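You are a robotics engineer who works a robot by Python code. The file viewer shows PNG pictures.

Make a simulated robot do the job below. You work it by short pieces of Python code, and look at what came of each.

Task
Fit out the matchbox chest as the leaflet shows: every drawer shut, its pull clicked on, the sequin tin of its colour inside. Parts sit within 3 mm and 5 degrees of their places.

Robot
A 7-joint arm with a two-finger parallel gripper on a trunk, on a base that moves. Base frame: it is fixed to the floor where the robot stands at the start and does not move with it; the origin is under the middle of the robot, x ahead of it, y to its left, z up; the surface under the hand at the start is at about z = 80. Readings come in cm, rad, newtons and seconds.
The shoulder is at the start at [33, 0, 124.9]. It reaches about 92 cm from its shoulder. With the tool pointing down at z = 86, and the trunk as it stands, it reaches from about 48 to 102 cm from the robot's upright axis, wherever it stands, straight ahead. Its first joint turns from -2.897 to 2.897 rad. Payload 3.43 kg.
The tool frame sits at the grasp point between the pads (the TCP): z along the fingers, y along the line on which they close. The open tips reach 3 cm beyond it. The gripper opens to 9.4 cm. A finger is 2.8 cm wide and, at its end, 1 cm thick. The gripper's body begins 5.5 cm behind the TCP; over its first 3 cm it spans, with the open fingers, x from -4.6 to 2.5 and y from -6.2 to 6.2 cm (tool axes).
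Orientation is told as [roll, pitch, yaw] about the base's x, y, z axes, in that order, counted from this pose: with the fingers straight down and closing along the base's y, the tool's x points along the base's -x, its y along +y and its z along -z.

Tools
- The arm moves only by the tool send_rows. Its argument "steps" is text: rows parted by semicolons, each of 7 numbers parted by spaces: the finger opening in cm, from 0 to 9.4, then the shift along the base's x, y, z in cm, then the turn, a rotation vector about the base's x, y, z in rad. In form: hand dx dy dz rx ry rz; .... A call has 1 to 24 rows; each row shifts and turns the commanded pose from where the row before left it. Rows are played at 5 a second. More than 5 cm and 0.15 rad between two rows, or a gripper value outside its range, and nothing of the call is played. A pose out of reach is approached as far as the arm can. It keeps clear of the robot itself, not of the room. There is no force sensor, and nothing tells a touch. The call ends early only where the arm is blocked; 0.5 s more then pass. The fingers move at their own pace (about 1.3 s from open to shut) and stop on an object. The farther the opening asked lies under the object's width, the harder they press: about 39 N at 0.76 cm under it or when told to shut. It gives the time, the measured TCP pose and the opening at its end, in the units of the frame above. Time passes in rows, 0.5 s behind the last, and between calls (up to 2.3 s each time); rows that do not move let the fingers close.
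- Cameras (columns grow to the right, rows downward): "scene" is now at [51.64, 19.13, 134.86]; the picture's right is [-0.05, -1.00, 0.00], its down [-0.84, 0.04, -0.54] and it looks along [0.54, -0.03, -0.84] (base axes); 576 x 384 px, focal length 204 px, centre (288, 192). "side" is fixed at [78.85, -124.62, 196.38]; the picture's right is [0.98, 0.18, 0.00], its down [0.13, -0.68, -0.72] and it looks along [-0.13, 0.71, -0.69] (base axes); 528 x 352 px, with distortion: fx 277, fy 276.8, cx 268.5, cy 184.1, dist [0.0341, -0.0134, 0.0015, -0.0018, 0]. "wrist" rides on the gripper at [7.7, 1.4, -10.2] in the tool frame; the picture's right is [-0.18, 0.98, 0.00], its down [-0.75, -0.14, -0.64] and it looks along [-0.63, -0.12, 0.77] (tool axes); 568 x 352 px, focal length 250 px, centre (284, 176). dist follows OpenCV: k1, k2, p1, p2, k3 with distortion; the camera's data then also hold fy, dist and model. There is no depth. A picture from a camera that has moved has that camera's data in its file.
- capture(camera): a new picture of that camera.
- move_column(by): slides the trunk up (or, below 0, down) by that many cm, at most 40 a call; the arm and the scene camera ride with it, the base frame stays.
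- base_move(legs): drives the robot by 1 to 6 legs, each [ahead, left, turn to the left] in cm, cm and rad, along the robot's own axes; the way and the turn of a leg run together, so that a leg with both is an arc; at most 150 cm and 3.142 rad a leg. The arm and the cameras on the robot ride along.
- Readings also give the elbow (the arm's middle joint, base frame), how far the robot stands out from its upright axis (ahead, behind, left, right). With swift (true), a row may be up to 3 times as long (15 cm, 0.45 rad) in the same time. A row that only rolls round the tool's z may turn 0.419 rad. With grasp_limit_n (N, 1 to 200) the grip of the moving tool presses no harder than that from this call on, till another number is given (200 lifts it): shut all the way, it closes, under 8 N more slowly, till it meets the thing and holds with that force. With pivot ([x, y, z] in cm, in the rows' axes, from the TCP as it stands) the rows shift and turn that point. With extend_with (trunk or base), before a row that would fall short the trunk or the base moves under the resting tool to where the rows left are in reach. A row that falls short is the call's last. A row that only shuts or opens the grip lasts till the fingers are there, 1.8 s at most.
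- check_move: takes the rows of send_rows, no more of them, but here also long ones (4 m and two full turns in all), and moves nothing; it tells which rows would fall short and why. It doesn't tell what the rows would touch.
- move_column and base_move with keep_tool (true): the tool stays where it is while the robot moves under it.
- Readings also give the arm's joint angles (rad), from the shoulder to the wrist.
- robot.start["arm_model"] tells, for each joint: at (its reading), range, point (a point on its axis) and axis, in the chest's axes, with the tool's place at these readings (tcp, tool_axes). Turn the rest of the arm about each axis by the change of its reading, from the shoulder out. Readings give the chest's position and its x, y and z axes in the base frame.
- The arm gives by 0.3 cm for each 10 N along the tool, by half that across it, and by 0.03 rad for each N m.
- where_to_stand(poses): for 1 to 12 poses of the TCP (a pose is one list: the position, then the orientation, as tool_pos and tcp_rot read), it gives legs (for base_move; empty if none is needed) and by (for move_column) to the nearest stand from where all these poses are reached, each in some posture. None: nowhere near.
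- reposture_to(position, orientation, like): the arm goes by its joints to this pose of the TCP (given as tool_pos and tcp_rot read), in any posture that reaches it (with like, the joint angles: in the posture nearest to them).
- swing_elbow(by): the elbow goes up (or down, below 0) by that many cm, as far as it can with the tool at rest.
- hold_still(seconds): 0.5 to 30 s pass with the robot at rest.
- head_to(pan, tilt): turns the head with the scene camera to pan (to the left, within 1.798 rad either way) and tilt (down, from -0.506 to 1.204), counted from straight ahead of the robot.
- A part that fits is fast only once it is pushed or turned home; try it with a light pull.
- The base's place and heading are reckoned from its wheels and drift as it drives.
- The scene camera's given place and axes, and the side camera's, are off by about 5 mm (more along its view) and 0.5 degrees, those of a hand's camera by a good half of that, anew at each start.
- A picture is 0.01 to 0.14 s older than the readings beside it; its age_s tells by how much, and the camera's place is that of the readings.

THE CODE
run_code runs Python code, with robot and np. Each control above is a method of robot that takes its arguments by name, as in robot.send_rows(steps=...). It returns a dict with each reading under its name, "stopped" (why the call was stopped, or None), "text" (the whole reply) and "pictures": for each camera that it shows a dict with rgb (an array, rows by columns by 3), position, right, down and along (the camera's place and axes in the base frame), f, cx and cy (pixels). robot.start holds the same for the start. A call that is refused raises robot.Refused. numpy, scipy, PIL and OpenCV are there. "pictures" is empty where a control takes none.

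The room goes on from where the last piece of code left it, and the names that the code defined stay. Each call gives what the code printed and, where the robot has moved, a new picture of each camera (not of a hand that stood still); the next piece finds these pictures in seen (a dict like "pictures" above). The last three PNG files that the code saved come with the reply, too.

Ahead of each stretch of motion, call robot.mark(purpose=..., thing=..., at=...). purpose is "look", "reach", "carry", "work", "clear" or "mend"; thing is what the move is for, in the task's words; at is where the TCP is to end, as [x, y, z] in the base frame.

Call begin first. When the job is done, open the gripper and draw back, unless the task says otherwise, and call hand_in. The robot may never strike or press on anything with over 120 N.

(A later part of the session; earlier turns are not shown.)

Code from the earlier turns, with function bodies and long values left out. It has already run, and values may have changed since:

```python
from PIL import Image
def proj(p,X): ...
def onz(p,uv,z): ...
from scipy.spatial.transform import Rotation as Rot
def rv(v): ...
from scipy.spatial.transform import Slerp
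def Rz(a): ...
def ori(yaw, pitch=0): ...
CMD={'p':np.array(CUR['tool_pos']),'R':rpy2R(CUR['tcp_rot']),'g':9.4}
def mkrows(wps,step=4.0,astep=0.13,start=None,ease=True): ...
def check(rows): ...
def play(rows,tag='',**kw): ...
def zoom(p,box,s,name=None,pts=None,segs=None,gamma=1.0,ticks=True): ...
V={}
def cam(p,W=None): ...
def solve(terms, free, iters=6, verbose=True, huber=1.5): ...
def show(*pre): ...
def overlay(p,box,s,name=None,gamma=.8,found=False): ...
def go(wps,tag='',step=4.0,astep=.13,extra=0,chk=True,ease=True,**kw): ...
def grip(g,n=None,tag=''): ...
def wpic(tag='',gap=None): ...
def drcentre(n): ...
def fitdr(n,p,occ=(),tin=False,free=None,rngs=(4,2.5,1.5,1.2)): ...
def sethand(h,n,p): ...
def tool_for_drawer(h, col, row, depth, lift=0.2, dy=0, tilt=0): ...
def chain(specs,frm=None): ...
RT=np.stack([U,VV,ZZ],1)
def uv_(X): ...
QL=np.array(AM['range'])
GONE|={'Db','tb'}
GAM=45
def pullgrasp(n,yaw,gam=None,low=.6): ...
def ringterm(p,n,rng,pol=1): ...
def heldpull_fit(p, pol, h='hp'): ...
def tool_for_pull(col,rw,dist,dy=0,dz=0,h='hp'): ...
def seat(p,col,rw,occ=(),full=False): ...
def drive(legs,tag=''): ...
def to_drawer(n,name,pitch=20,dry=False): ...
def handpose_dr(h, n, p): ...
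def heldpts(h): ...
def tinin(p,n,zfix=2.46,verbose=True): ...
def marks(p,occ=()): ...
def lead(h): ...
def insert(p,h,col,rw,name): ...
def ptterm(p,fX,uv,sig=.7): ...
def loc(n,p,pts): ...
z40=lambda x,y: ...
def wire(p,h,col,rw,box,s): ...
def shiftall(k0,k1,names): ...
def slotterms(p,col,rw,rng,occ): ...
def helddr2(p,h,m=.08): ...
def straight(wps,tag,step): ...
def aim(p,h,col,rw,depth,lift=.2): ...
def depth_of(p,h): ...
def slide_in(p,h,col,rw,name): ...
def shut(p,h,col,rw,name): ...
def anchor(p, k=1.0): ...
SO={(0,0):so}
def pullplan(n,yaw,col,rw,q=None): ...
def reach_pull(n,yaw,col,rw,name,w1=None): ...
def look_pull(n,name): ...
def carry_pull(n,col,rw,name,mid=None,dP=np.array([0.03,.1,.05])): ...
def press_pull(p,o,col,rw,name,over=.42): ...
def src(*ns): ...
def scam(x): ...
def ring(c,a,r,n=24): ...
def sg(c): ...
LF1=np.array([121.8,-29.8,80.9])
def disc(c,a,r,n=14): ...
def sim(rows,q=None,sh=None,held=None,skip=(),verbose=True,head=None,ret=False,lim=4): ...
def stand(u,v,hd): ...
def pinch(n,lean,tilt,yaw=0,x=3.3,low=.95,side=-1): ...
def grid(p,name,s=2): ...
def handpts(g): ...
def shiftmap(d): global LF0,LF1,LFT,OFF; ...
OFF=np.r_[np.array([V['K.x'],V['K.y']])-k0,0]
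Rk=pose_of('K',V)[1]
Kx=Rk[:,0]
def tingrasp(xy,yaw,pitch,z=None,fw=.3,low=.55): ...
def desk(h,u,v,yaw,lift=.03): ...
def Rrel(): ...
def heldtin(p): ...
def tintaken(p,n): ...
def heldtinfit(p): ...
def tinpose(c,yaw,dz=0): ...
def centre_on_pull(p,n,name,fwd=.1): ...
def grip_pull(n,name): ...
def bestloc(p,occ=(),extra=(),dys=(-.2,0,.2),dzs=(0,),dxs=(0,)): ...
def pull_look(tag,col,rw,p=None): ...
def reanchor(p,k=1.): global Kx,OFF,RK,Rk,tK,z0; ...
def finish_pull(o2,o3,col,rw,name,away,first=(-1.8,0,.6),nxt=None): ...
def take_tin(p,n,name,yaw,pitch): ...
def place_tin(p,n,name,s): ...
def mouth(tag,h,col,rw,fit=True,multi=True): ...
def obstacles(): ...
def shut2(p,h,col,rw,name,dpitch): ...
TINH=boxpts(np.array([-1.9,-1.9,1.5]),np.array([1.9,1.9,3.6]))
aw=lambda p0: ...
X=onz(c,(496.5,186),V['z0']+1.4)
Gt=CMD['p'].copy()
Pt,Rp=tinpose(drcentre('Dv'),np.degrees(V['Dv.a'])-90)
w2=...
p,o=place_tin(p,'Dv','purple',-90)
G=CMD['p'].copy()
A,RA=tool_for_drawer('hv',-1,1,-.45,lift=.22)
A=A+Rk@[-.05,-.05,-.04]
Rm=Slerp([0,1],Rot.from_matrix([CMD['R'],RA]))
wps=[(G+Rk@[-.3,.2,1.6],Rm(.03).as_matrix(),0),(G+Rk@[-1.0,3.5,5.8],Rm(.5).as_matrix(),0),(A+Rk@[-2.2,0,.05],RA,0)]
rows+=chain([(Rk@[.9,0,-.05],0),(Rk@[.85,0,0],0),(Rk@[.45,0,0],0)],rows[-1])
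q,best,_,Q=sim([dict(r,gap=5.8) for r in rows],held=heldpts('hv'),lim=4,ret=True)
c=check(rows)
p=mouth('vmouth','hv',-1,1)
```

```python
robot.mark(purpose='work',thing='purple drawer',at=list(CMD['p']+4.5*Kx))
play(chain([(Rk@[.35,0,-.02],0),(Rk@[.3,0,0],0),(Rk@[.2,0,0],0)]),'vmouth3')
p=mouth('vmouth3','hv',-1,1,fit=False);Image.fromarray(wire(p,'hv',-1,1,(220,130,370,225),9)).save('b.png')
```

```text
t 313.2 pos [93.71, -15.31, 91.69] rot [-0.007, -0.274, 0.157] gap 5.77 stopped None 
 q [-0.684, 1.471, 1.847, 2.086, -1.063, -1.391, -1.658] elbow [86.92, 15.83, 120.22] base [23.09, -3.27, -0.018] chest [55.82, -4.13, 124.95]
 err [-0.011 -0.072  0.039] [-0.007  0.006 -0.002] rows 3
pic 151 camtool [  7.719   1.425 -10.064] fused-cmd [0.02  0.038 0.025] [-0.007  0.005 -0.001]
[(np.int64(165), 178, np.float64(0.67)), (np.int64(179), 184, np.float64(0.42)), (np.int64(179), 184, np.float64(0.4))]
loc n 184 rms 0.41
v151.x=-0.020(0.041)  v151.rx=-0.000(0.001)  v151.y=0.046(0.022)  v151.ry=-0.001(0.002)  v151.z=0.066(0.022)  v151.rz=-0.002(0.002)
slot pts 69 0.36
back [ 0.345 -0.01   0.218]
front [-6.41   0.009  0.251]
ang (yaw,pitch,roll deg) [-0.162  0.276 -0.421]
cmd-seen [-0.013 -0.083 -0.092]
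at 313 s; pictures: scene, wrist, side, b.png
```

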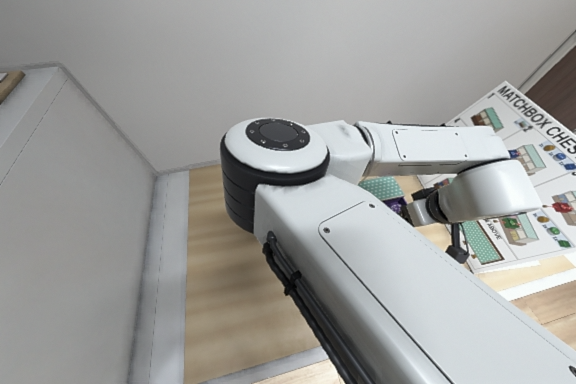

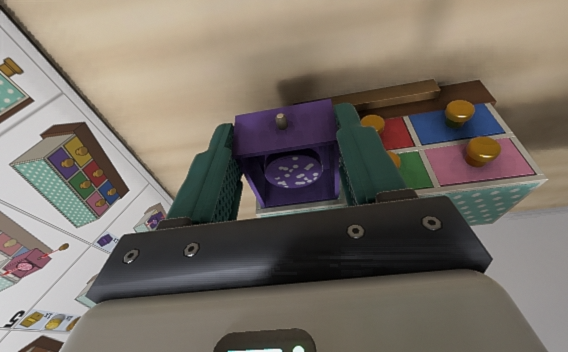

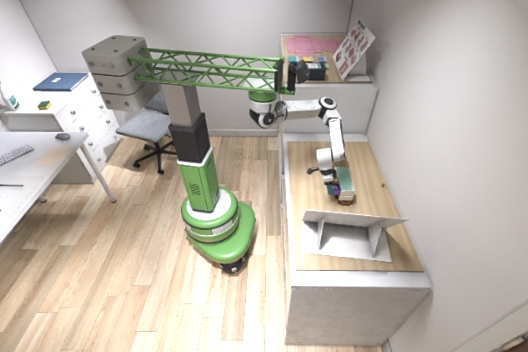

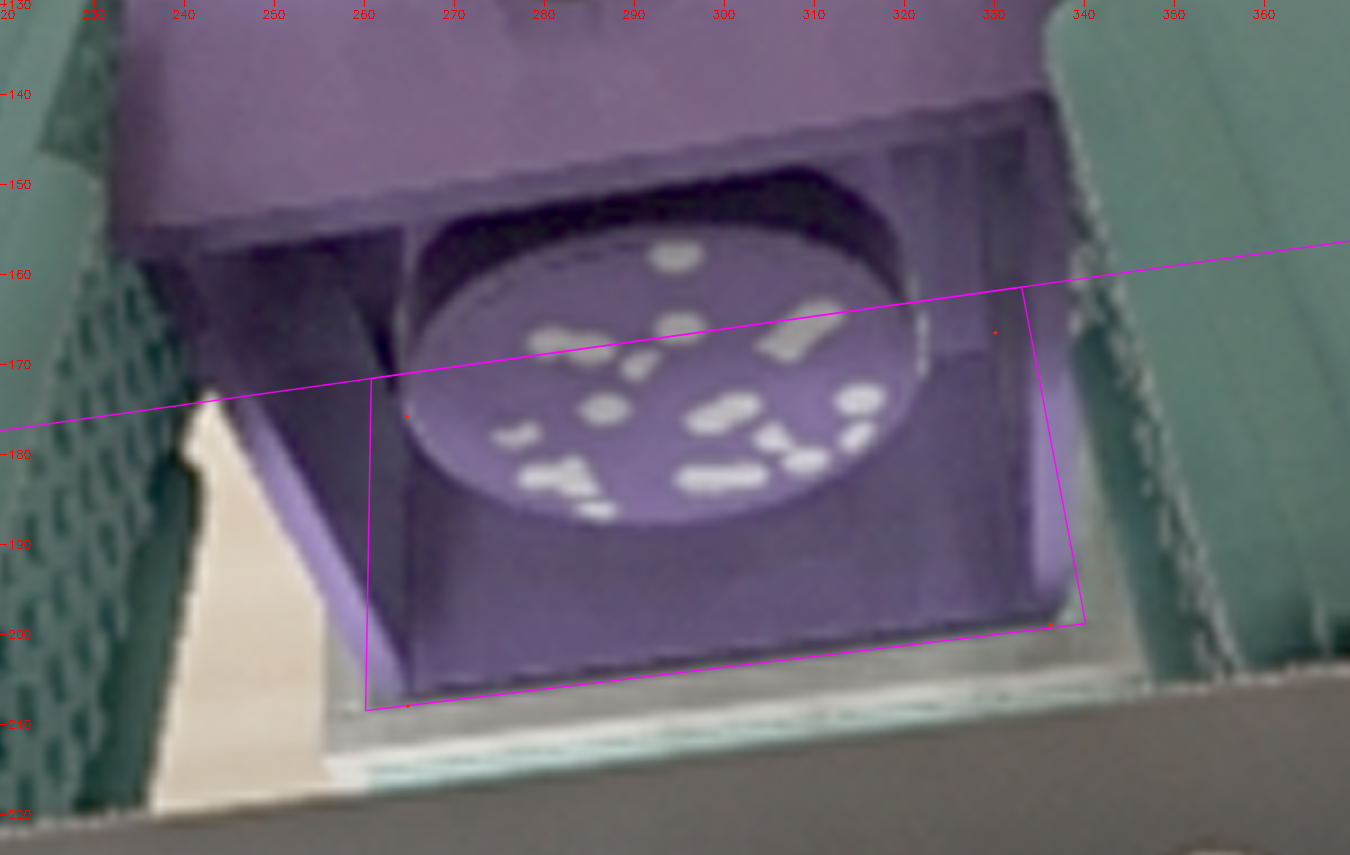

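```python
p=slide_in(p,'hv',-1,1,'purple')
```

```text
t 314.8 pos [97.37, -14.7, 91.79] rot [-0.007, -0.274, 0.159] gap 5.77 stopped None 
 q [-0.691, 1.471, 1.827, 1.979, -1.093, -1.354, -1.548] elbow [86.92, 15.8, 120.46] base [23.09, -3.27, -0.018] chest [55.82, -4.12, 124.95]
 err [ 0.101 -0.021  0.209] [-0.007  0.006  0.   ] rows 6
pic 152 camtool [  7.86    1.275 -10.061] fused-cmd [0.055 0.039 0.106] [-0.007  0.005  0.   ]
loc n 130 rms 0.44
v152.x=-0.050(0.016)  v152.rx=0.001(0.001)  v152.y=0.035(0.013)  v152.ry=-0.001(0.001)  v152.z=0.057(0.015)  v152.rz=-0.004(0.001)
back [ 3.94  -0.02   0.219]
front [-2.815  0.001  0.252]
ang (yaw,pitch,roll deg) [-0.181  0.285 -0.378]
cmd-seen [-0.016 -0.072 -0.163]
at 315 s; pictures: scene, wrist, side, b.png
```

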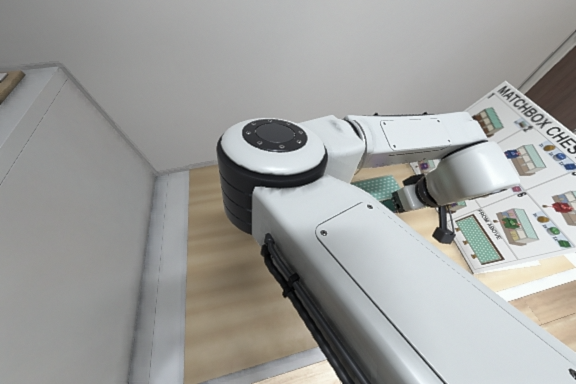

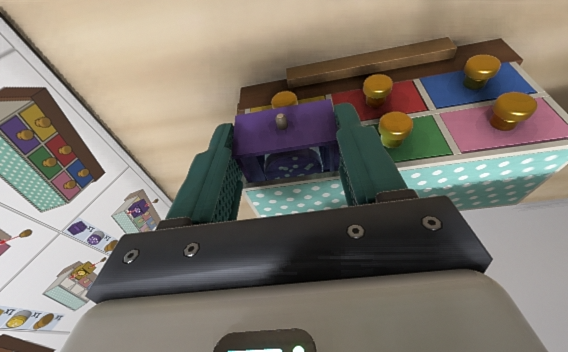

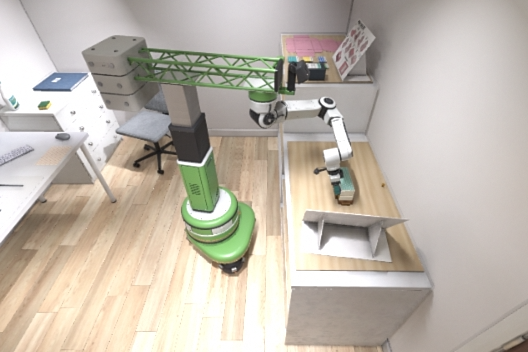

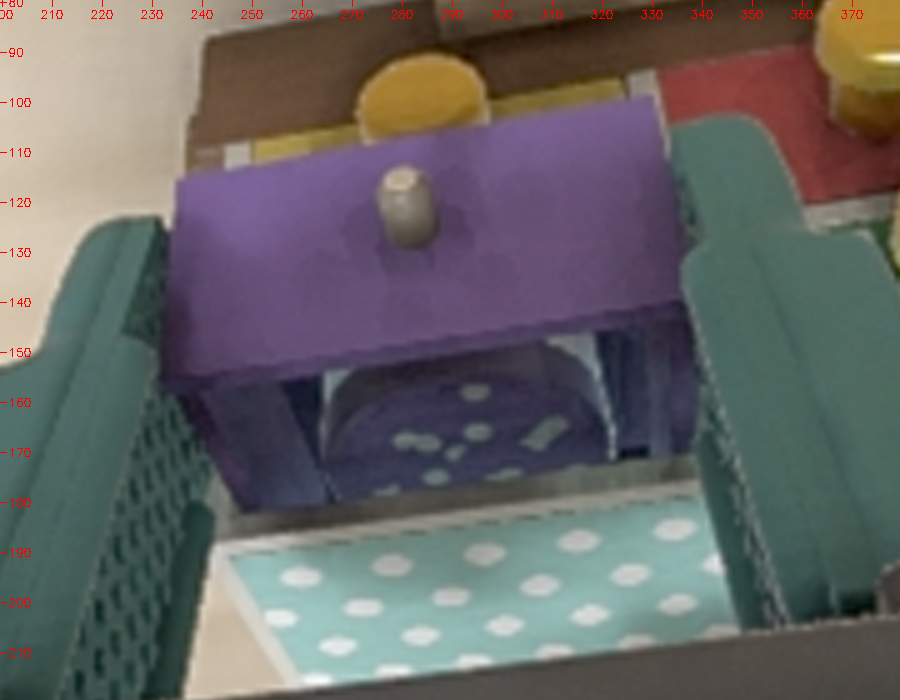

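```python
p,so=shut(p,'hv',-1,1,'purple'); SO[(-1,1)]=so; print(so)
```

```text
t 320.5 pos [97.59, -14.77, 91.6] rot [-0.013, -0.28, 0.159] gap 3.27 stopped None 
 q [-0.689, 1.475, 1.834, 1.974, -1.089, -1.342, -1.548] elbow [86.74, 15.74, 120.44] base [23.09, -3.27, -0.018] chest [55.81, -4.22, 124.92]
 err [ 0.027 -0.137  0.019] [-0.012 -0.001 -0.001] rows 12
pic 153 camtool [  7.651   1.538 -10.191] fused-cmd [0.033 0.03  0.026] [-0.01   0.    -0.001]
loc n 163 rms 0.41
v153.x=-0.054(0.016)  v153.rx=0.001(0.001)  v153.y=0.040(0.011)  v153.ry=-0.000(0.001)  v153.z=0.067(0.012)  v153.rz=-0.003(0.001)
drawer front vs slot [ 0.095 -0.059  0.002] 30
[ 0.095 -0.059  0.002]
at 321 s; pictures: scene, wrist, side, a.png
```

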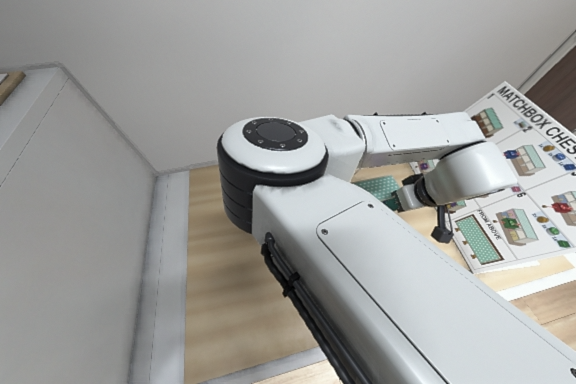

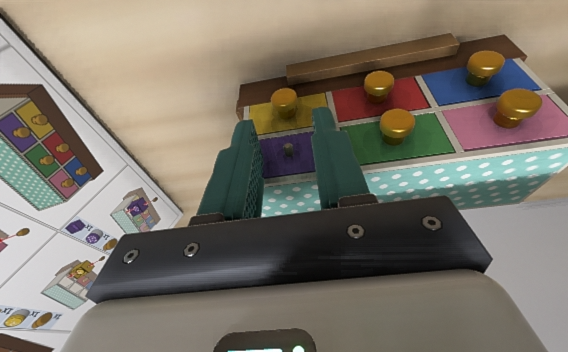

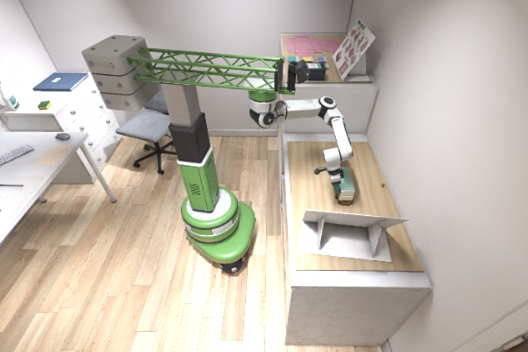

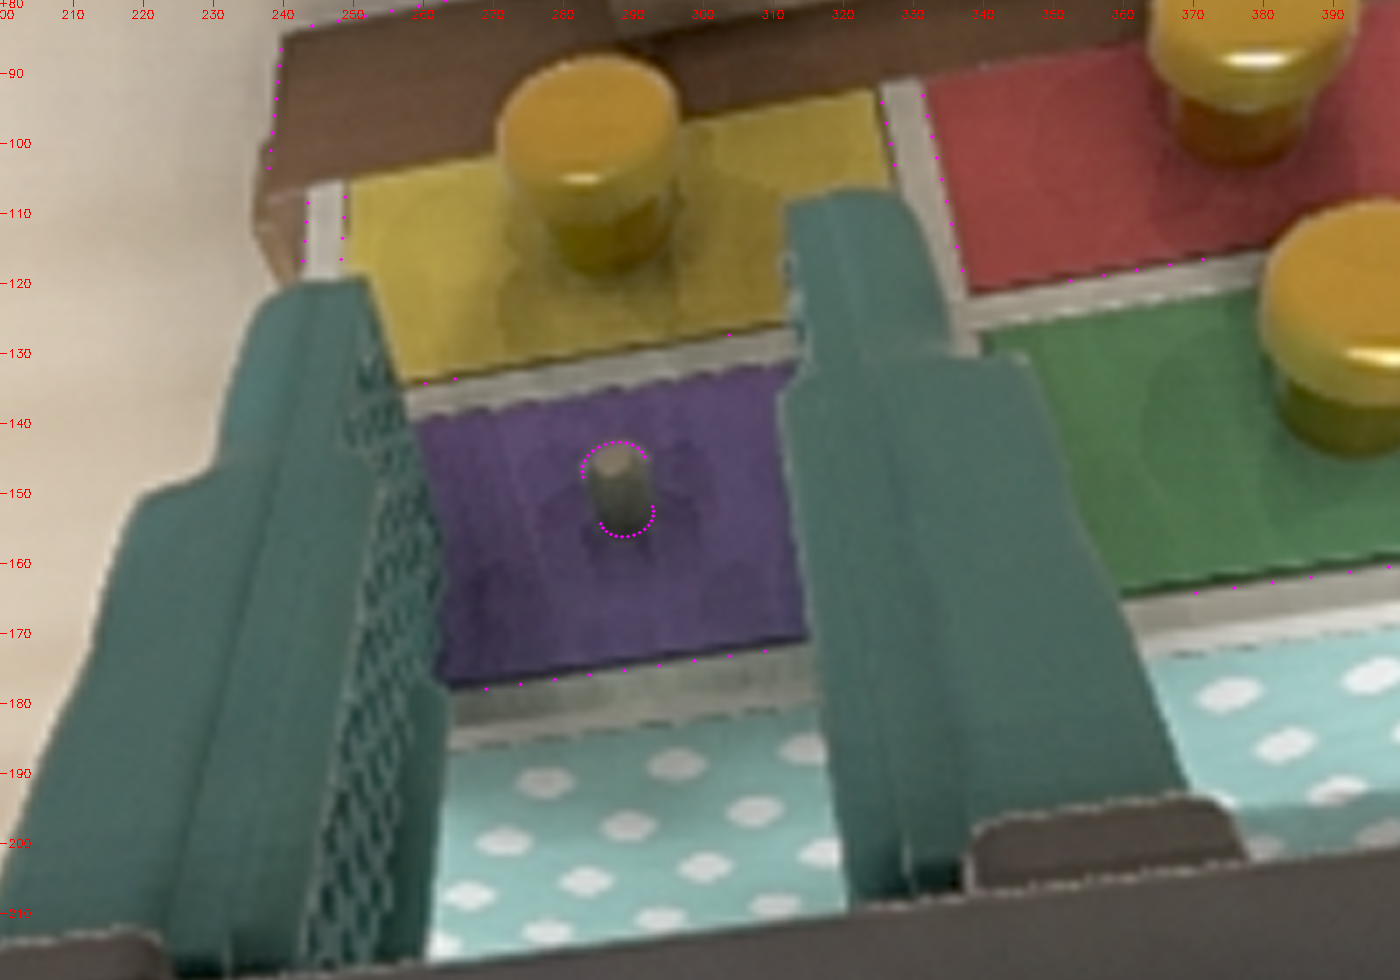

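```python
reanchor(p,.7); seat(p,0,1)
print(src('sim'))
print(V['PF.x'],V['PF.y'],V['z0'],GAM, CMD)
G,RG=pullgrasp('PF',-170,low=.45);print(G,RG)
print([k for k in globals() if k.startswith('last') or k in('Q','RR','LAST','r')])
```

```text
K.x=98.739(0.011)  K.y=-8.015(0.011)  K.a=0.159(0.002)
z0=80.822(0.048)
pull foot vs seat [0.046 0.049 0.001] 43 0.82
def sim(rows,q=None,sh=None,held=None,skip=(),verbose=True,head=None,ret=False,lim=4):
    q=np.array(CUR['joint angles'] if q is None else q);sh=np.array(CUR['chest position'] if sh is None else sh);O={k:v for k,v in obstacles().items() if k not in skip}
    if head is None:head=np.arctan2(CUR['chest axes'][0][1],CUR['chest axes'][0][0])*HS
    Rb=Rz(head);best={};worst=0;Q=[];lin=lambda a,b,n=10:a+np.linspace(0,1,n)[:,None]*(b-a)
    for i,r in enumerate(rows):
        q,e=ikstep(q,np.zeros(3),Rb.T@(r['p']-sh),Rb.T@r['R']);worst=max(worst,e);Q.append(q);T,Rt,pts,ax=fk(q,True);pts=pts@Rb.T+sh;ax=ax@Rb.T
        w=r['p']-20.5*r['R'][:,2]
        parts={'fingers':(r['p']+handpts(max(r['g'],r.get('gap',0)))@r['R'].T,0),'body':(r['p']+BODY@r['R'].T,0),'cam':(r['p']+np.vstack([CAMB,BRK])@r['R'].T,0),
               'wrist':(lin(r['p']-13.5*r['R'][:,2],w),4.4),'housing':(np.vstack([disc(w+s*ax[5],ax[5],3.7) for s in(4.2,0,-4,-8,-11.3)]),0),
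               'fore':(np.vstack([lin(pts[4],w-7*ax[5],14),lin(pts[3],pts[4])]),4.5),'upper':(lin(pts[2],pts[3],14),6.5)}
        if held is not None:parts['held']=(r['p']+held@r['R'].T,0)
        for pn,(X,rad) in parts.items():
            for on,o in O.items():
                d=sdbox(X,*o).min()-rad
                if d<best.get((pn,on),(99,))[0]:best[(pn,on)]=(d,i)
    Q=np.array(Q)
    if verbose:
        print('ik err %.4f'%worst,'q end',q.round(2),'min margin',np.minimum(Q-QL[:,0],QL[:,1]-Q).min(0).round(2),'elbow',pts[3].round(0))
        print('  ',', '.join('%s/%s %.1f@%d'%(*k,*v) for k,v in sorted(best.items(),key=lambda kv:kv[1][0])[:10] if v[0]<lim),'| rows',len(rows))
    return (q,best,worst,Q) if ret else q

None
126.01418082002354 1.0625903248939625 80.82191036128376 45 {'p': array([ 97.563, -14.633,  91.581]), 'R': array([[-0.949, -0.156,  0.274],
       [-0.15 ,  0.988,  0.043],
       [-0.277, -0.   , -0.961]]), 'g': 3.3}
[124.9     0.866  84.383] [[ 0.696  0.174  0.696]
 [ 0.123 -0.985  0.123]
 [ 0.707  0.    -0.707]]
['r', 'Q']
at 321 s; pictures: none, as the robot has not moved
```

```python
yaw=-170
p0=CMD['p'].copy()
oi=lambda s:ori(9+(yaw-9)*s,14-59*s)
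wps=[(p0+Rk@[-1.2,0,1.0],None,3.3),(p0+Rk@[-1.2,0,5.5],oi(.04),3.4),(RT@[103,-24,99]+OFF if len(OFF)==3 else None,oi(.42),3.6),(G+[-4.5,0,7.5],oi(.83),3.8),(G+[-.4,0,1.7],RG,3.8)]
rows=mkrows(wps,3.5)
sim(rows,lim=6)
print(check(rows[:24]))
for w in wps:print(w[0])
print(obstacles().keys())
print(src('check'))
```

```text
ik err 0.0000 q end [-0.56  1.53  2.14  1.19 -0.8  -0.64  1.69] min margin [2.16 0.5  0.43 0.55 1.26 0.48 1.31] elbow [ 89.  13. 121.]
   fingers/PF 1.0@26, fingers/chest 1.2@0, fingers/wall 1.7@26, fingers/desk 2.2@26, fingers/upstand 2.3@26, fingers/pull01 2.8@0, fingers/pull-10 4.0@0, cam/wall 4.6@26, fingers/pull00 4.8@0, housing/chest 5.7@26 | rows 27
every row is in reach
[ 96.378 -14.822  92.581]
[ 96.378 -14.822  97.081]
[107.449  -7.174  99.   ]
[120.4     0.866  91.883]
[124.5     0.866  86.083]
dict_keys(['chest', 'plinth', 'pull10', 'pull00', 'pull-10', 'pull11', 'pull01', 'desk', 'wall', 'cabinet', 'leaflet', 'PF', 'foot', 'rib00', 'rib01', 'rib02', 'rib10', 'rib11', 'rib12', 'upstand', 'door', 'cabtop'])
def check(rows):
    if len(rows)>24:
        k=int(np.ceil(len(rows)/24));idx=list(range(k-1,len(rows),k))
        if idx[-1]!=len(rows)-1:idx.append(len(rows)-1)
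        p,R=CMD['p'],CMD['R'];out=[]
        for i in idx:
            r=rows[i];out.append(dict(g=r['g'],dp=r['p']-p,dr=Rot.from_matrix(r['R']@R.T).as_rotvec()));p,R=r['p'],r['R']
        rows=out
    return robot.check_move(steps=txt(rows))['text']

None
at 321 s; pictures: scene, wrist, side
```

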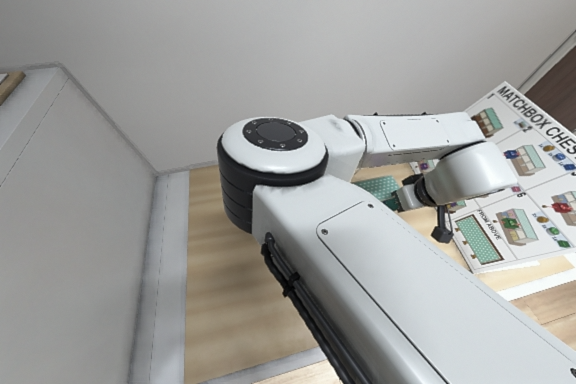

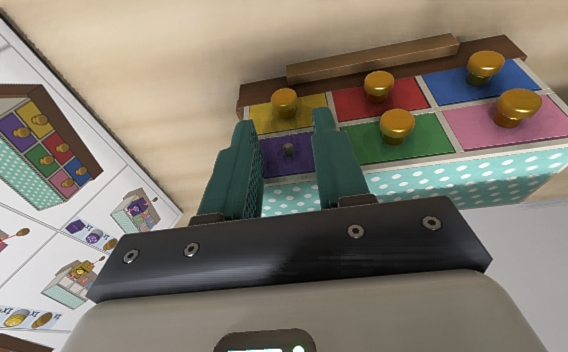

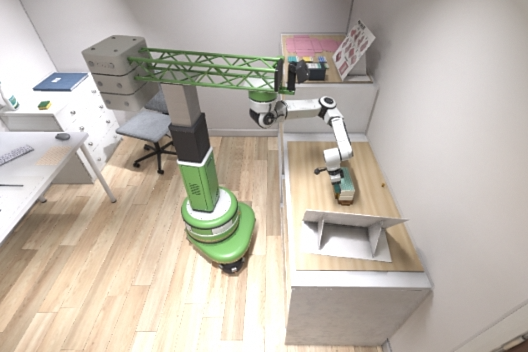

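```python
wps=[(p0+Rk@[-1.2,0,1.0],None,3.3),(p0+Rk@[-1.2,0,5.5],oi(.04),3.4),(RT@[103,-24,99]+OFF,oi(.42),3.6),(G+[-7,-1,9],oi(.8),3.8),(G+[-2.2,-.3,4],RG,3.8)]
rows=mkrows(wps,3.5)
q=sim(rows[:5],verbose=False)
sim(rows[5:],q,lim=6)
robot.mark(purpose='reach',thing='pull for the purple drawer',at=list(G))
go(wps,'purplepull0',step=3.5)
p=wpic('purplepull0')
print(proj(cam(p),np.array([[V['PF.x'],V['PF.y'],V['z0']+1.35]])))
```

```text
ik err 0.0000 q end [-0.6   1.59  2.14  1.33 -0.78 -0.7   1.63] min margin [2.16 0.49 0.43 0.73 1.26 0.48 1.37] elbow [ 88.  14. 124.]
   fingers/PF 3.0@21, fingers/wall 3.5@21, fingers/chest 4.2@0, fingers/desk 4.5@21, fingers/upstand 5.2@21, fingers/pull01 5.7@0, body/chest 5.9@15 | rows 22
t 326.9 pos [122.76, 0.39, 88.49] rot [-0.01, 0.786, -2.971] gap 3.8 stopped None 
 q [-0.616, 1.595, 2.122, 1.333, -0.787, -0.714, 1.644] elbow [88.16, 14.19, 123.56] base [23.09, -3.27, -0.018] chest [55.89, -4.14, 124.68]
 err [ 0.06  -0.176  0.107] [0.007 0.001 0.003] rows 27
pic 154 camtool [  7.78    1.441 -10.197] fused-cmd [0.049 0.024 0.099] [0.005 0.    0.002]
[[292.265 132.558]]
at 327 s; pictures: scene, wrist, side
```

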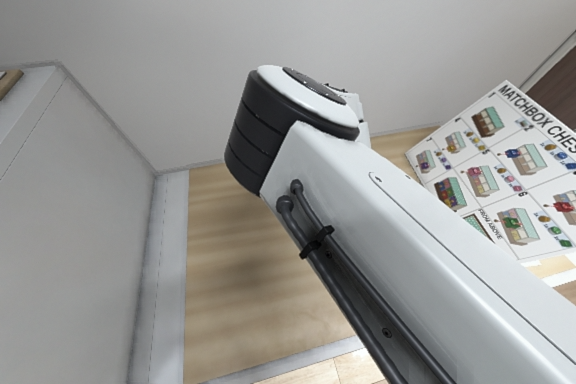

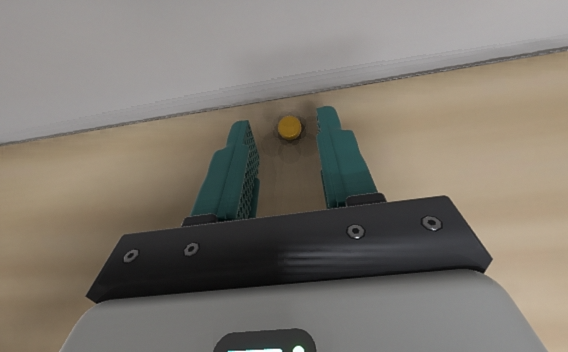

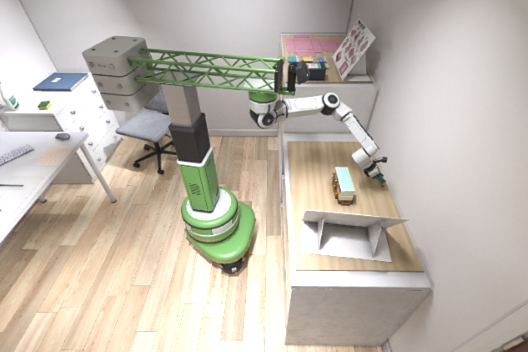

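```python
c=cam(p)
X=onz(c,(289.5,126.5),V['z0']+1.35);print(X)
V['PF.x'],V['PF.y']=X[0],X[1]
for rng in(4,2.5,1.3):T=ringterm(p,'PF',rng);solve(T,['PF.x','PF.y'],iters=3,verbose=False)
r_=T[0](V);print(len(r_),np.sqrt((r_**2).mean()),V['PF.x'],V['PF.y'])
overlay(p,(220,50,360,170),8,'a.png',gamma=.7)
for px in[(280,98),(300,95),(100,128),(500,61)]:
    print(px,onz(c,px,V['z0']),onz(c,px,V['z0']-.9))
print(obstacles()['wall'],obstacles()['upstand'])
```

```text
[126.491   1.301  82.172]
21 1.570701233218169 126.69459245955875 1.4051106919348242
(280, 98) [129.324   2.404  80.822] [129.686   2.562  79.922]
(300, 95) [129.57    0.718  80.822] [129.942   0.801  79.922]
(100, 128) [126.568  19.345  80.822] [126.807  20.255  79.922]
(500, 61) [132.081 -14.375  80.822] [132.565 -14.96   79.922]
(array([ 1.86 , -1.185,  0.   ]), array([[ 0.985, -0.171,  0.   ],
       [ 0.171,  0.985,  0.   ],
       [ 0.   ,  0.   ,  1.   ]]), [126, -200, 0], [140, 200, 250]) (array([ 1.86 , -1.185,  0.   ]), array([[ 0.985, -0.171,  0.   ],
       [ 0.171,  0.985,  0.   ],
       [ 0.   ,  0.   ,  1.   ]]), [125.6, -81, 0], [127, 40, np.float64(83.02191036128376)])
at 327 s; pictures: a.png
```

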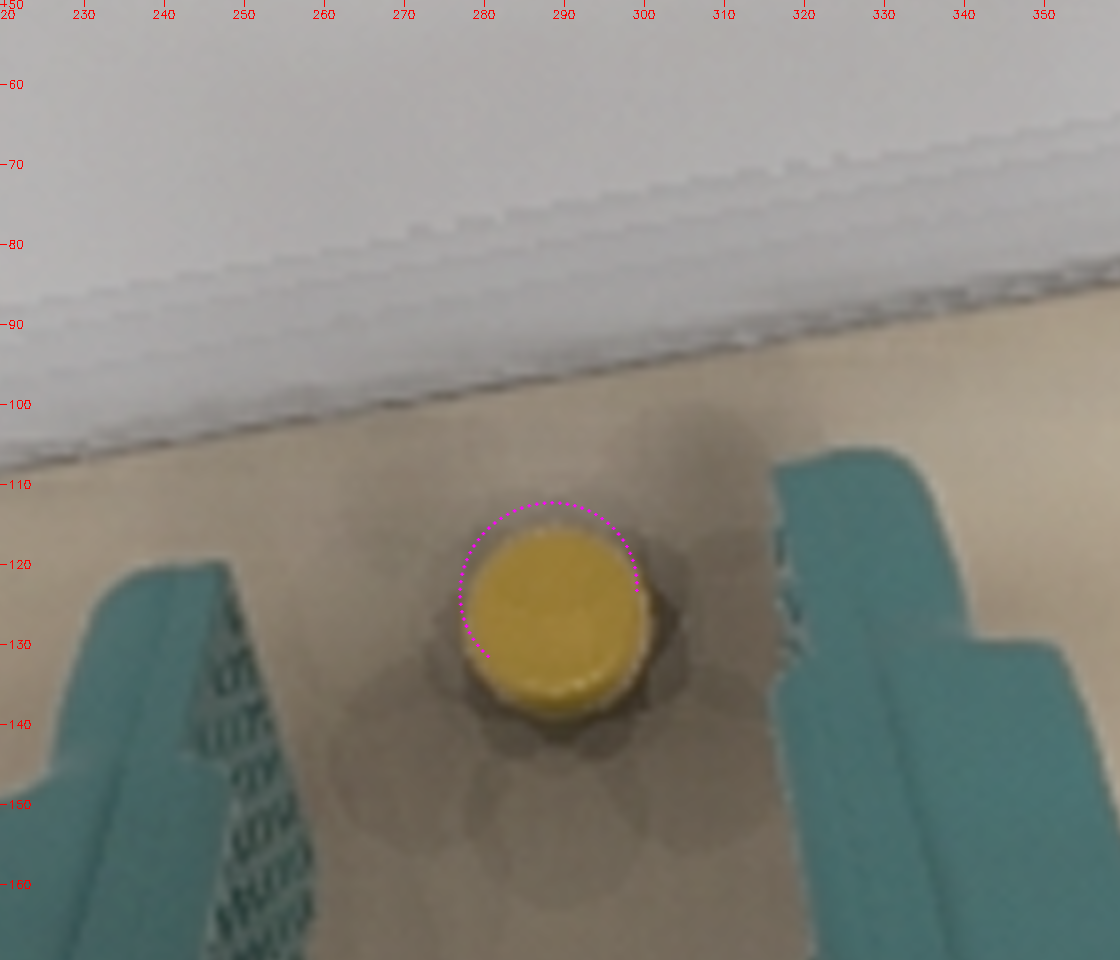

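```python
X=onz(c,(289.2,126.5),V['z0']+1.35);V['PF.x'],V['PF.y']=X[0],X[1]
G,RG=pullgrasp('PF',-170,low=.5)
G=G+np.array([-.15,0.1,0])
print(G)
wps=[(G+[-.5,-.05,1.5],RG,3.6),(G,RG,3.4)]
rows=mkrows(wps,1.6);sim(rows)
go(wps,'purplepull1',step=1.6)
p=wpic('purplepull1');c=cam(p)
print(proj(c,np.array([[V['PF.x'],V['PF.y'],V['z0']+1.35]])))
zoom(p,(230,90,350,200),8,'a.png',gamma=.8)
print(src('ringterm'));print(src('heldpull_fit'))
```

```text
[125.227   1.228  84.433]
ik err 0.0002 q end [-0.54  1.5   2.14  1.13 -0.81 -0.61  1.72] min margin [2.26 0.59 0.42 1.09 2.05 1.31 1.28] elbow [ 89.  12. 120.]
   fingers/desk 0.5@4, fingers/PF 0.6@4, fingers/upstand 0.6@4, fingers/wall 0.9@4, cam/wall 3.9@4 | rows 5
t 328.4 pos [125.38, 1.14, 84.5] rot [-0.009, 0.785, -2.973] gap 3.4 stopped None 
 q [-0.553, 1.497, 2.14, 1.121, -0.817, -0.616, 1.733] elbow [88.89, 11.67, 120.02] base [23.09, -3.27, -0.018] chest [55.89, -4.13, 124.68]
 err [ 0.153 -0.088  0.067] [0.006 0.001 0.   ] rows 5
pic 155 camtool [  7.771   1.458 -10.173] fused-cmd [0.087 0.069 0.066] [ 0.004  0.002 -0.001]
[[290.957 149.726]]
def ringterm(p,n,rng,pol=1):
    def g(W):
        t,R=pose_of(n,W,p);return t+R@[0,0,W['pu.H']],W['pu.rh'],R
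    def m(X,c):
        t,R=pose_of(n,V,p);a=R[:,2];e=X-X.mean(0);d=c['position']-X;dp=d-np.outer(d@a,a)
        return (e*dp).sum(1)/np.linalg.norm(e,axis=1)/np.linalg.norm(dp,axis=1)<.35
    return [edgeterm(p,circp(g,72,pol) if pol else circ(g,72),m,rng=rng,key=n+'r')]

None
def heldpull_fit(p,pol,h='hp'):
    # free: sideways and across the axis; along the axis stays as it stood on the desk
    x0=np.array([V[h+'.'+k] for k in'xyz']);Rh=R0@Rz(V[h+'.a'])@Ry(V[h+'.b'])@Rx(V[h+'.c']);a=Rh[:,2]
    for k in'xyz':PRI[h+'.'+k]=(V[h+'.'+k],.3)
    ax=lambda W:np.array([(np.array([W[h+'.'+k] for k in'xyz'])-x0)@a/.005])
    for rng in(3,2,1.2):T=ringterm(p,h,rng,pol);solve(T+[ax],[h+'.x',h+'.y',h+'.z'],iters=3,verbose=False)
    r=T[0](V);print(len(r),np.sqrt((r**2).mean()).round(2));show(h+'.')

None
at 328 s; pictures: scene, wrist, side, a.png
```

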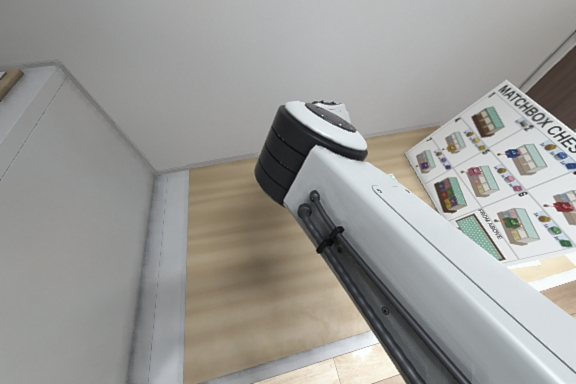

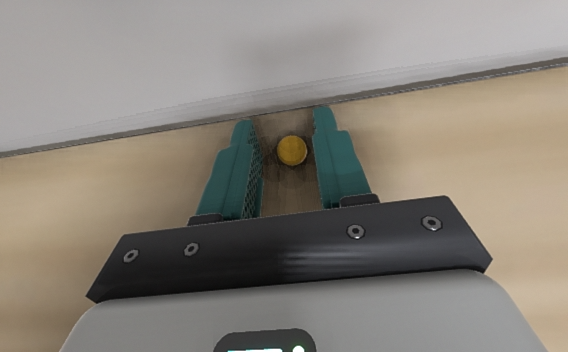

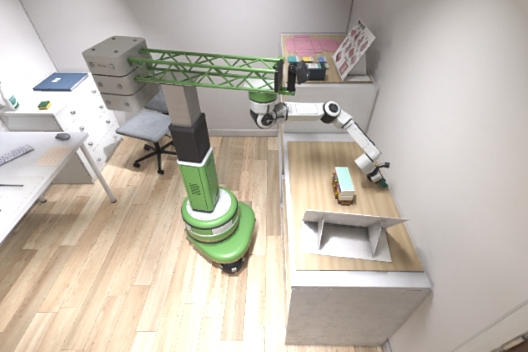

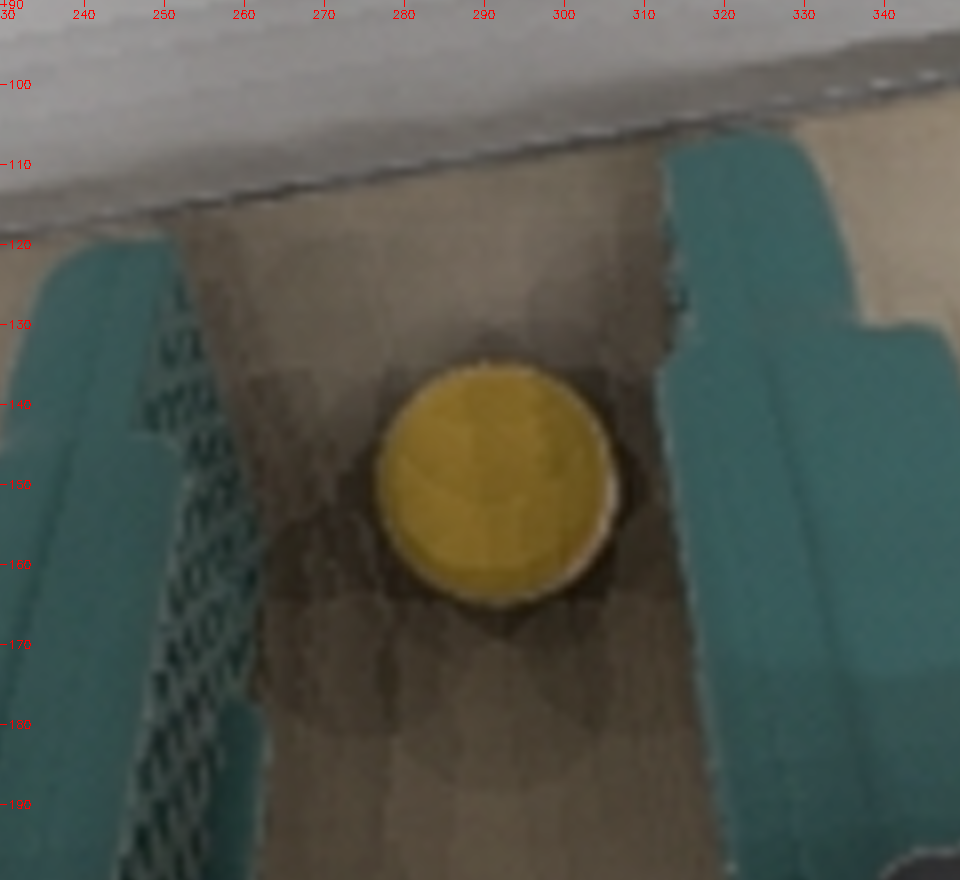

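```python
old=np.array([V['PF.x'],V['PF.y']])
for rng in(2.5,1.5,1.2):T=ringterm(p,'PF',rng);solve(T,['PF.x','PF.y'],iters=3,verbose=False)
r_=T[0](V);print(len(r_),np.sqrt((r_**2).mean()).round(2),old,V['PF.x'],V['PF.y']);sethand('hp','PF',p);show('hp.')
overlay(p,(230,100,350,200),8,'a.png',gamma=.8)
R=CMD['R'];h=np.array([V['hp.x'],V['hp.y'],V['hp.z']])-[-1.718,0,3.318];d=R@h;print(d)
```

```text
20 0.81 [126.491   1.325] 126.63564242974417 1.3964370230496879
hp.x=-1.664(0.007)  hp.y=0.147(0.014)  hp.z=3.535(0.008)  hp.a=2.899(0.000)  hp.b=0.769(0.000)  hp.c=-0.175(0.000)
[ 0.214 -0.111 -0.115]
at 328 s; pictures: a.png
```

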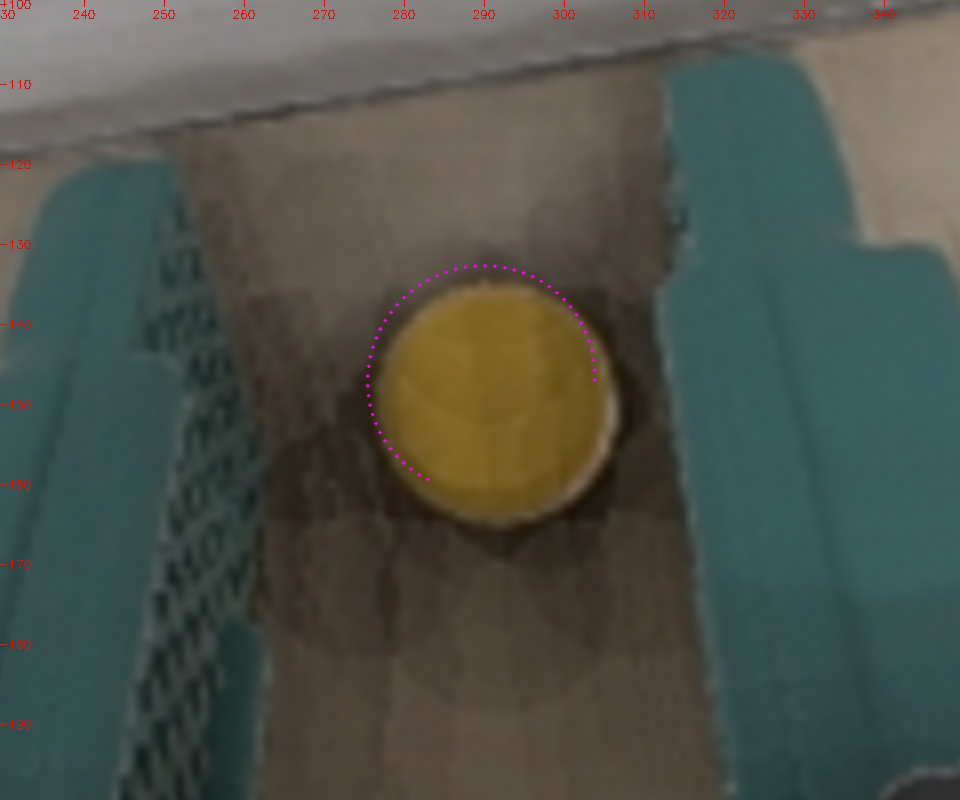

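```python
V['PF.x'],V['PF.y']=old
for rng in(2.5,1.5,1.2):T=ringterm(p,'PF',rng,-1);solve(T,['PF.x','PF.y'],iters=3,verbose=False)
r_=T[0](V);print(len(r_),np.sqrt((r_**2).mean()).round(2),old,V['PF.x'],V['PF.y']);sethand('hp','PF',p);show('hp.')
overlay(p,(230,100,350,200),8,'a.png',gamma=.8)
R=CMD['R'];h=np.array([V['hp.x'],V['hp.y'],V['hp.z']])-[-1.718,0,3.318];d=R@h;print(d)
```

```text
49 0.86 [126.491   1.325] 126.49335222852717 1.3081848774439597
hp.x=-1.774(0.007)  hp.y=0.209(0.014)  hp.z=3.425(0.008)  hp.a=2.899(0.000)  hp.b=0.769(0.000)  hp.c=-0.175(0.000)
[ 0.072 -0.2   -0.115]
at 328 s; pictures: a.png
```

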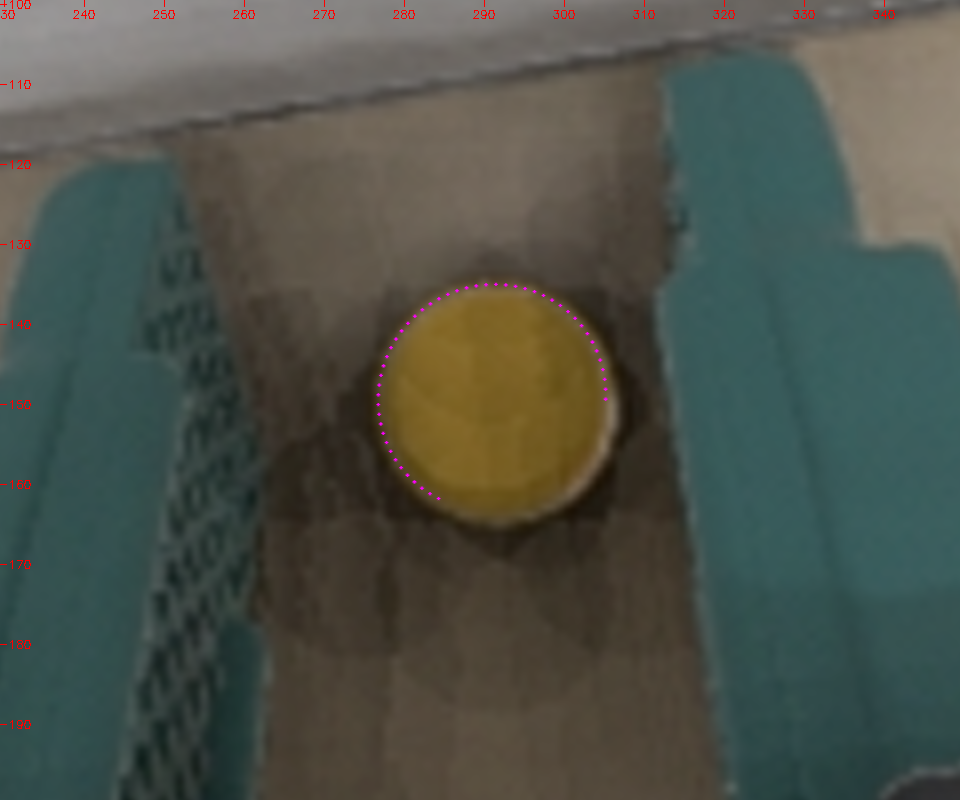

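```python
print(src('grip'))
play(chain([(np.array([.02,-.19,-.08]),2.6),((0,0,0),0)]),'purplepull2',grasp_limit_n=30)
p=wpic('purplepull2');print(p['gap']);sethand('hp','PF',p);show('hp.')
zoom(p,(255,120,325,180),12,'a.png',gamma=.8)
```

```text
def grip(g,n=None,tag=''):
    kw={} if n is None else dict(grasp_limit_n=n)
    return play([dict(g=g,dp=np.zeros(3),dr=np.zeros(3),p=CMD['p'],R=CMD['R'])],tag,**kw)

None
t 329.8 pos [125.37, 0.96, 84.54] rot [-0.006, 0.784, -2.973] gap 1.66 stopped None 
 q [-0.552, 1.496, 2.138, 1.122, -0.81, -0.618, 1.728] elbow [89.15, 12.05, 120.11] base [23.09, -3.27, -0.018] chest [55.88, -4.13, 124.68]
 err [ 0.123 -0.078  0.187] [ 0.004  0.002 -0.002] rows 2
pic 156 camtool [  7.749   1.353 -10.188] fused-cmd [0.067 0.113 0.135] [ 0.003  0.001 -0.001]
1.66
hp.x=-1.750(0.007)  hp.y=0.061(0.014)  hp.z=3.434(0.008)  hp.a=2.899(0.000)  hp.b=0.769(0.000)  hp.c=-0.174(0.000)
at 330 s; pictures: scene, wrist, side, a.png
```

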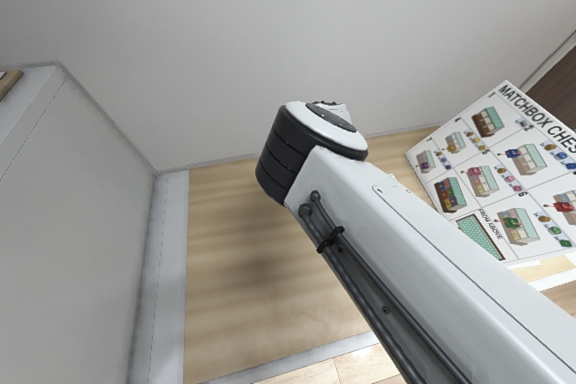

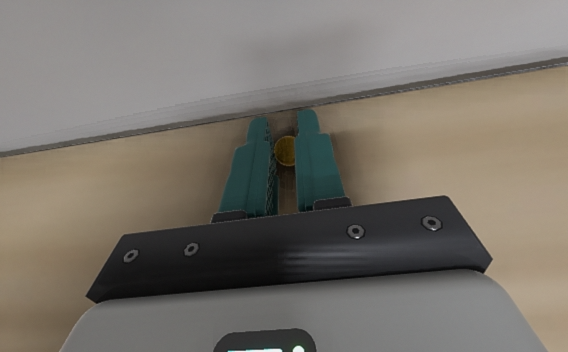

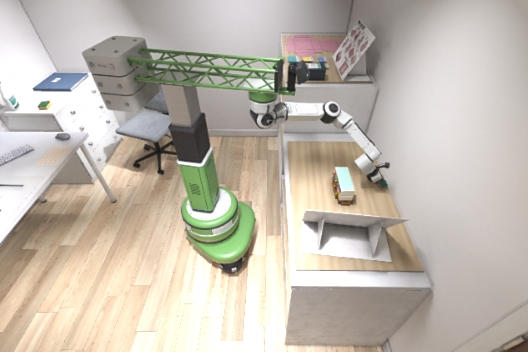

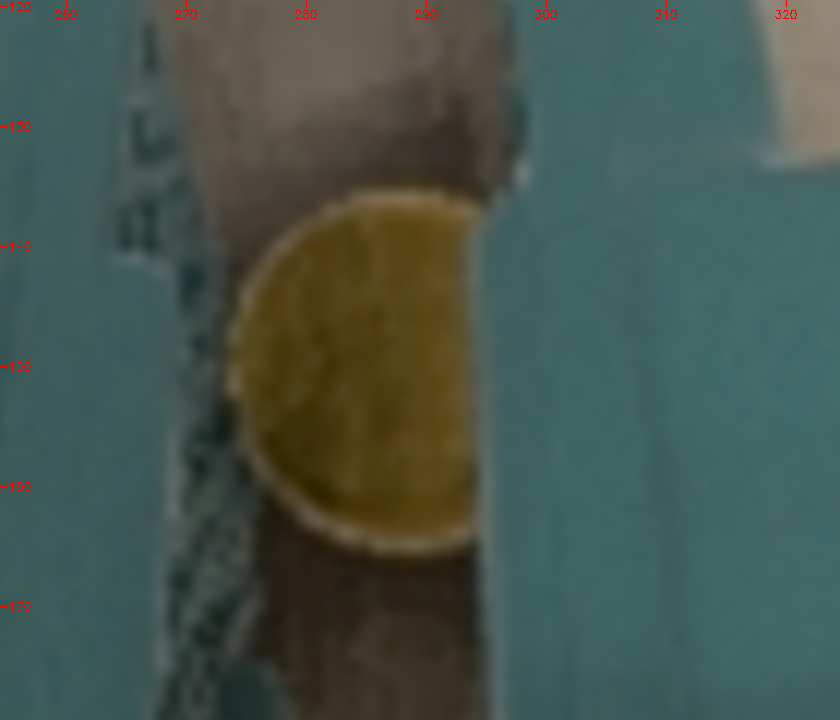

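```python
GONE.add('PF');heldpull_fit(p,-1);overlay(p,(255,120,325,180),10,'b.png',gamma=.8)
pT,RTg=tool_for_pull(-1,1,1.15,dy=SO[(-1,1)][1]);print(pT,RTg)
p0=CMD['p'].copy()
# orientation path: roll about the tool's z, with the tilt blending
def blend(s):
    A=CMD['R'];B=RTg
    sw=Rot.from_matrix(B@Rz(np.pi).T@A.T).as_rotvec()   # swing left after a half roll
    return [rv(sw*s)@A@Rz(sg*np.pi*s) for sg in(1,-1)]
for sg in(0,1):
    bl=lambda s:blend(s)[sg]
    wps=[(p0+[-.6,-.1,2.0],None,0),(p0+[-5,-1.5,7.5],bl(.12),0),(np.array([106,-8,99.5]),bl(.5),0),(pT-Kx*2.5+[0,0,7],bl(.85),0),(pT-Kx*1.6+[0,0,1.2],RTg,0),(pT-Kx*1.0,RTg,0),(pT,RTg,0)]
    rows=mkrows(wps,3.5)
    for r in rows:r['gap']=1.66
    print(sg);sim(rows,lim=6)
```

```text
20 0.64
hp.x=-1.766(0.007)  hp.y=-0.056(0.017)  hp.z=3.418(0.008)  hp.a=2.899(0.000)  hp.b=0.769(0.000)  hp.c=-0.174(0.000)
[ 94.98  -15.011  90.221] [[-0.698 -0.155  0.699]
 [-0.109  0.988  0.109]
 [-0.708  0.    -0.707]]
0
ik err 0.5449 q end [ 0.26  1.98  2.43  2.39 -0.98 -1.49  2.97] min margin [2.27 0.02 0.14 0.09 1.86 0.32 0.03] elbow [ 89. -16. 137.]
   fingers/wall 1.5@0, fingers/chest 1.7@26, fingers/pull-10 1.8@26, fingers/upstand 2.3@0, fingers/desk 2.4@0, body/chest 3.4@6, fingers/pull01 3.4@26, fingers/pull00 4.0@26, cam/wall 4.5@0, fingers/plinth 5.7@26 | rows 27
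1
ik err 0.0001 q end [-0.91  0.88  1.78  2.34 -0.12 -1.78 -1.31] min margin [1.95 0.58 0.44 0.1  2.05 0.02 1.29] elbow [ 76.  16. 100.]
   fingers/wall 1.5@0, fingers/chest 1.7@26, fingers/pull-10 1.8@26, fingers/upstand 2.3@0, fingers/desk 2.4@0, body/chest 3.4@6, fingers/pull01 3.4@26, fingers/pull00 4.0@26, cam/wall 4.5@0, fingers/plinth 5.7@26 | rows 27
at 330 s; pictures: b.png
```

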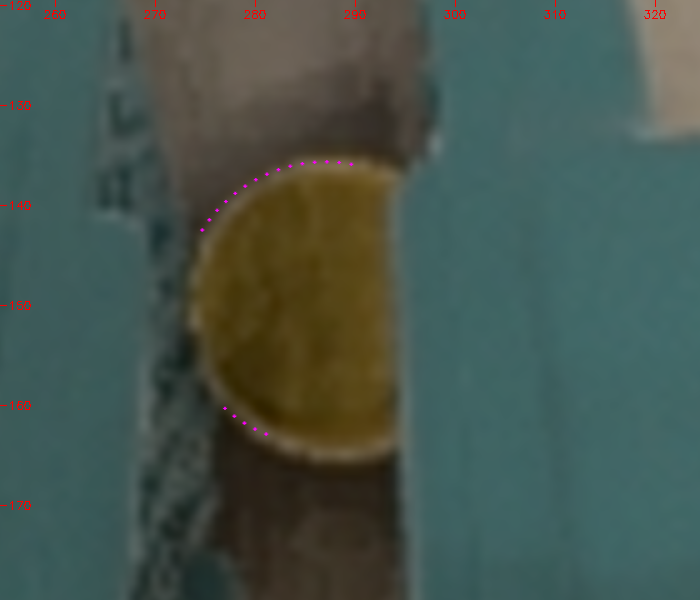

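```python
A0=CMD['R'].copy()
sw=Rot.from_matrix(RTg@Rz(np.pi).T@A0.T).as_rotvec()
bl=lambda s:rv(sw*s)@A0@Rz(-np.pi*s)
wps=[(p0+[-.6,-.1,2.0],None,0),(p0+[-4.5,-1.3,8.5],bl(.12),0),(np.array([106,-8,100]),bl(.5),0),(pT-Kx*2.5+[0,0,7],bl(.85),0),(pT-Kx*1.7+[0,0,1.2],RTg,0),(pT-Kx*1.0,RTg,0),(pT,RTg,0)]
rows=mkrows(wps,3.5)
for r in rows:r['gap']=1.66
q,best,worst,Q=sim(rows,lim=8,ret=True)
print(check(rows))
print(Q[::3].round(2));print(QL)
for r in rows[-8:]:print(Rk.T@(r['p']-pT))
```

```text
ik err 0.0003 q end [-0.9   0.89  1.78  2.33 -0.12 -1.78 -1.33] min margin [1.96 0.56 0.44 0.11 2.05 0.03 1.29] elbow [ 76.  16. 101.]
   fingers/wall 1.5@0, fingers/chest 1.7@26, fingers/pull-10 1.8@26, fingers/upstand 2.3@0, fingers/desk 2.4@0, fingers/pull01 3.4@26, fingers/pull00 4.0@26, body/chest 4.5@6, cam/wall 4.5@0, fingers/plinth 5.7@26 | rows 27
every row is in reach
[[-0.57  1.53  2.13  1.2  -0.81 -0.65  1.71]
 [-0.71  1.6   1.97  1.5  -0.77 -0.86  1.34]
 [-0.81  1.57  1.83  1.73 -0.72 -1.06  0.96]
 [-0.86  1.5   1.71  1.93 -0.68 -1.27  0.59]
 [-0.88  1.39  1.61  2.11 -0.62 -1.49  0.22]
 [-0.86  1.23  1.56  2.28 -0.52 -1.71 -0.16]
 [-0.81  1.04  1.55  2.43 -0.37 -1.94 -0.51]
 [-0.74  1.09  1.65  2.46 -0.36 -1.98 -1.04]
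 [-0.86  0.93  1.74  2.42 -0.17 -1.9  -1.27]]
[[-2.862  2.862]
 [-1.152  2.164]
 [-2.566  2.566]
 [ 0.035  2.566]
 [-2.862  2.862]
 [-2.007  2.007]
 [-3.002  3.002]]
[-1.084  0.513  8.085]
[-2.109  0.142  7.58 ]
[-2.499  0.     7.022]
[-2.456 -0.     6.135]
[-2.302  0.     4.682]
[-2.015 -0.     2.802]
[-1.35   0.     0.311]
[0. 0. 0.]
at 330 s; pictures: scene, wrist, side
```

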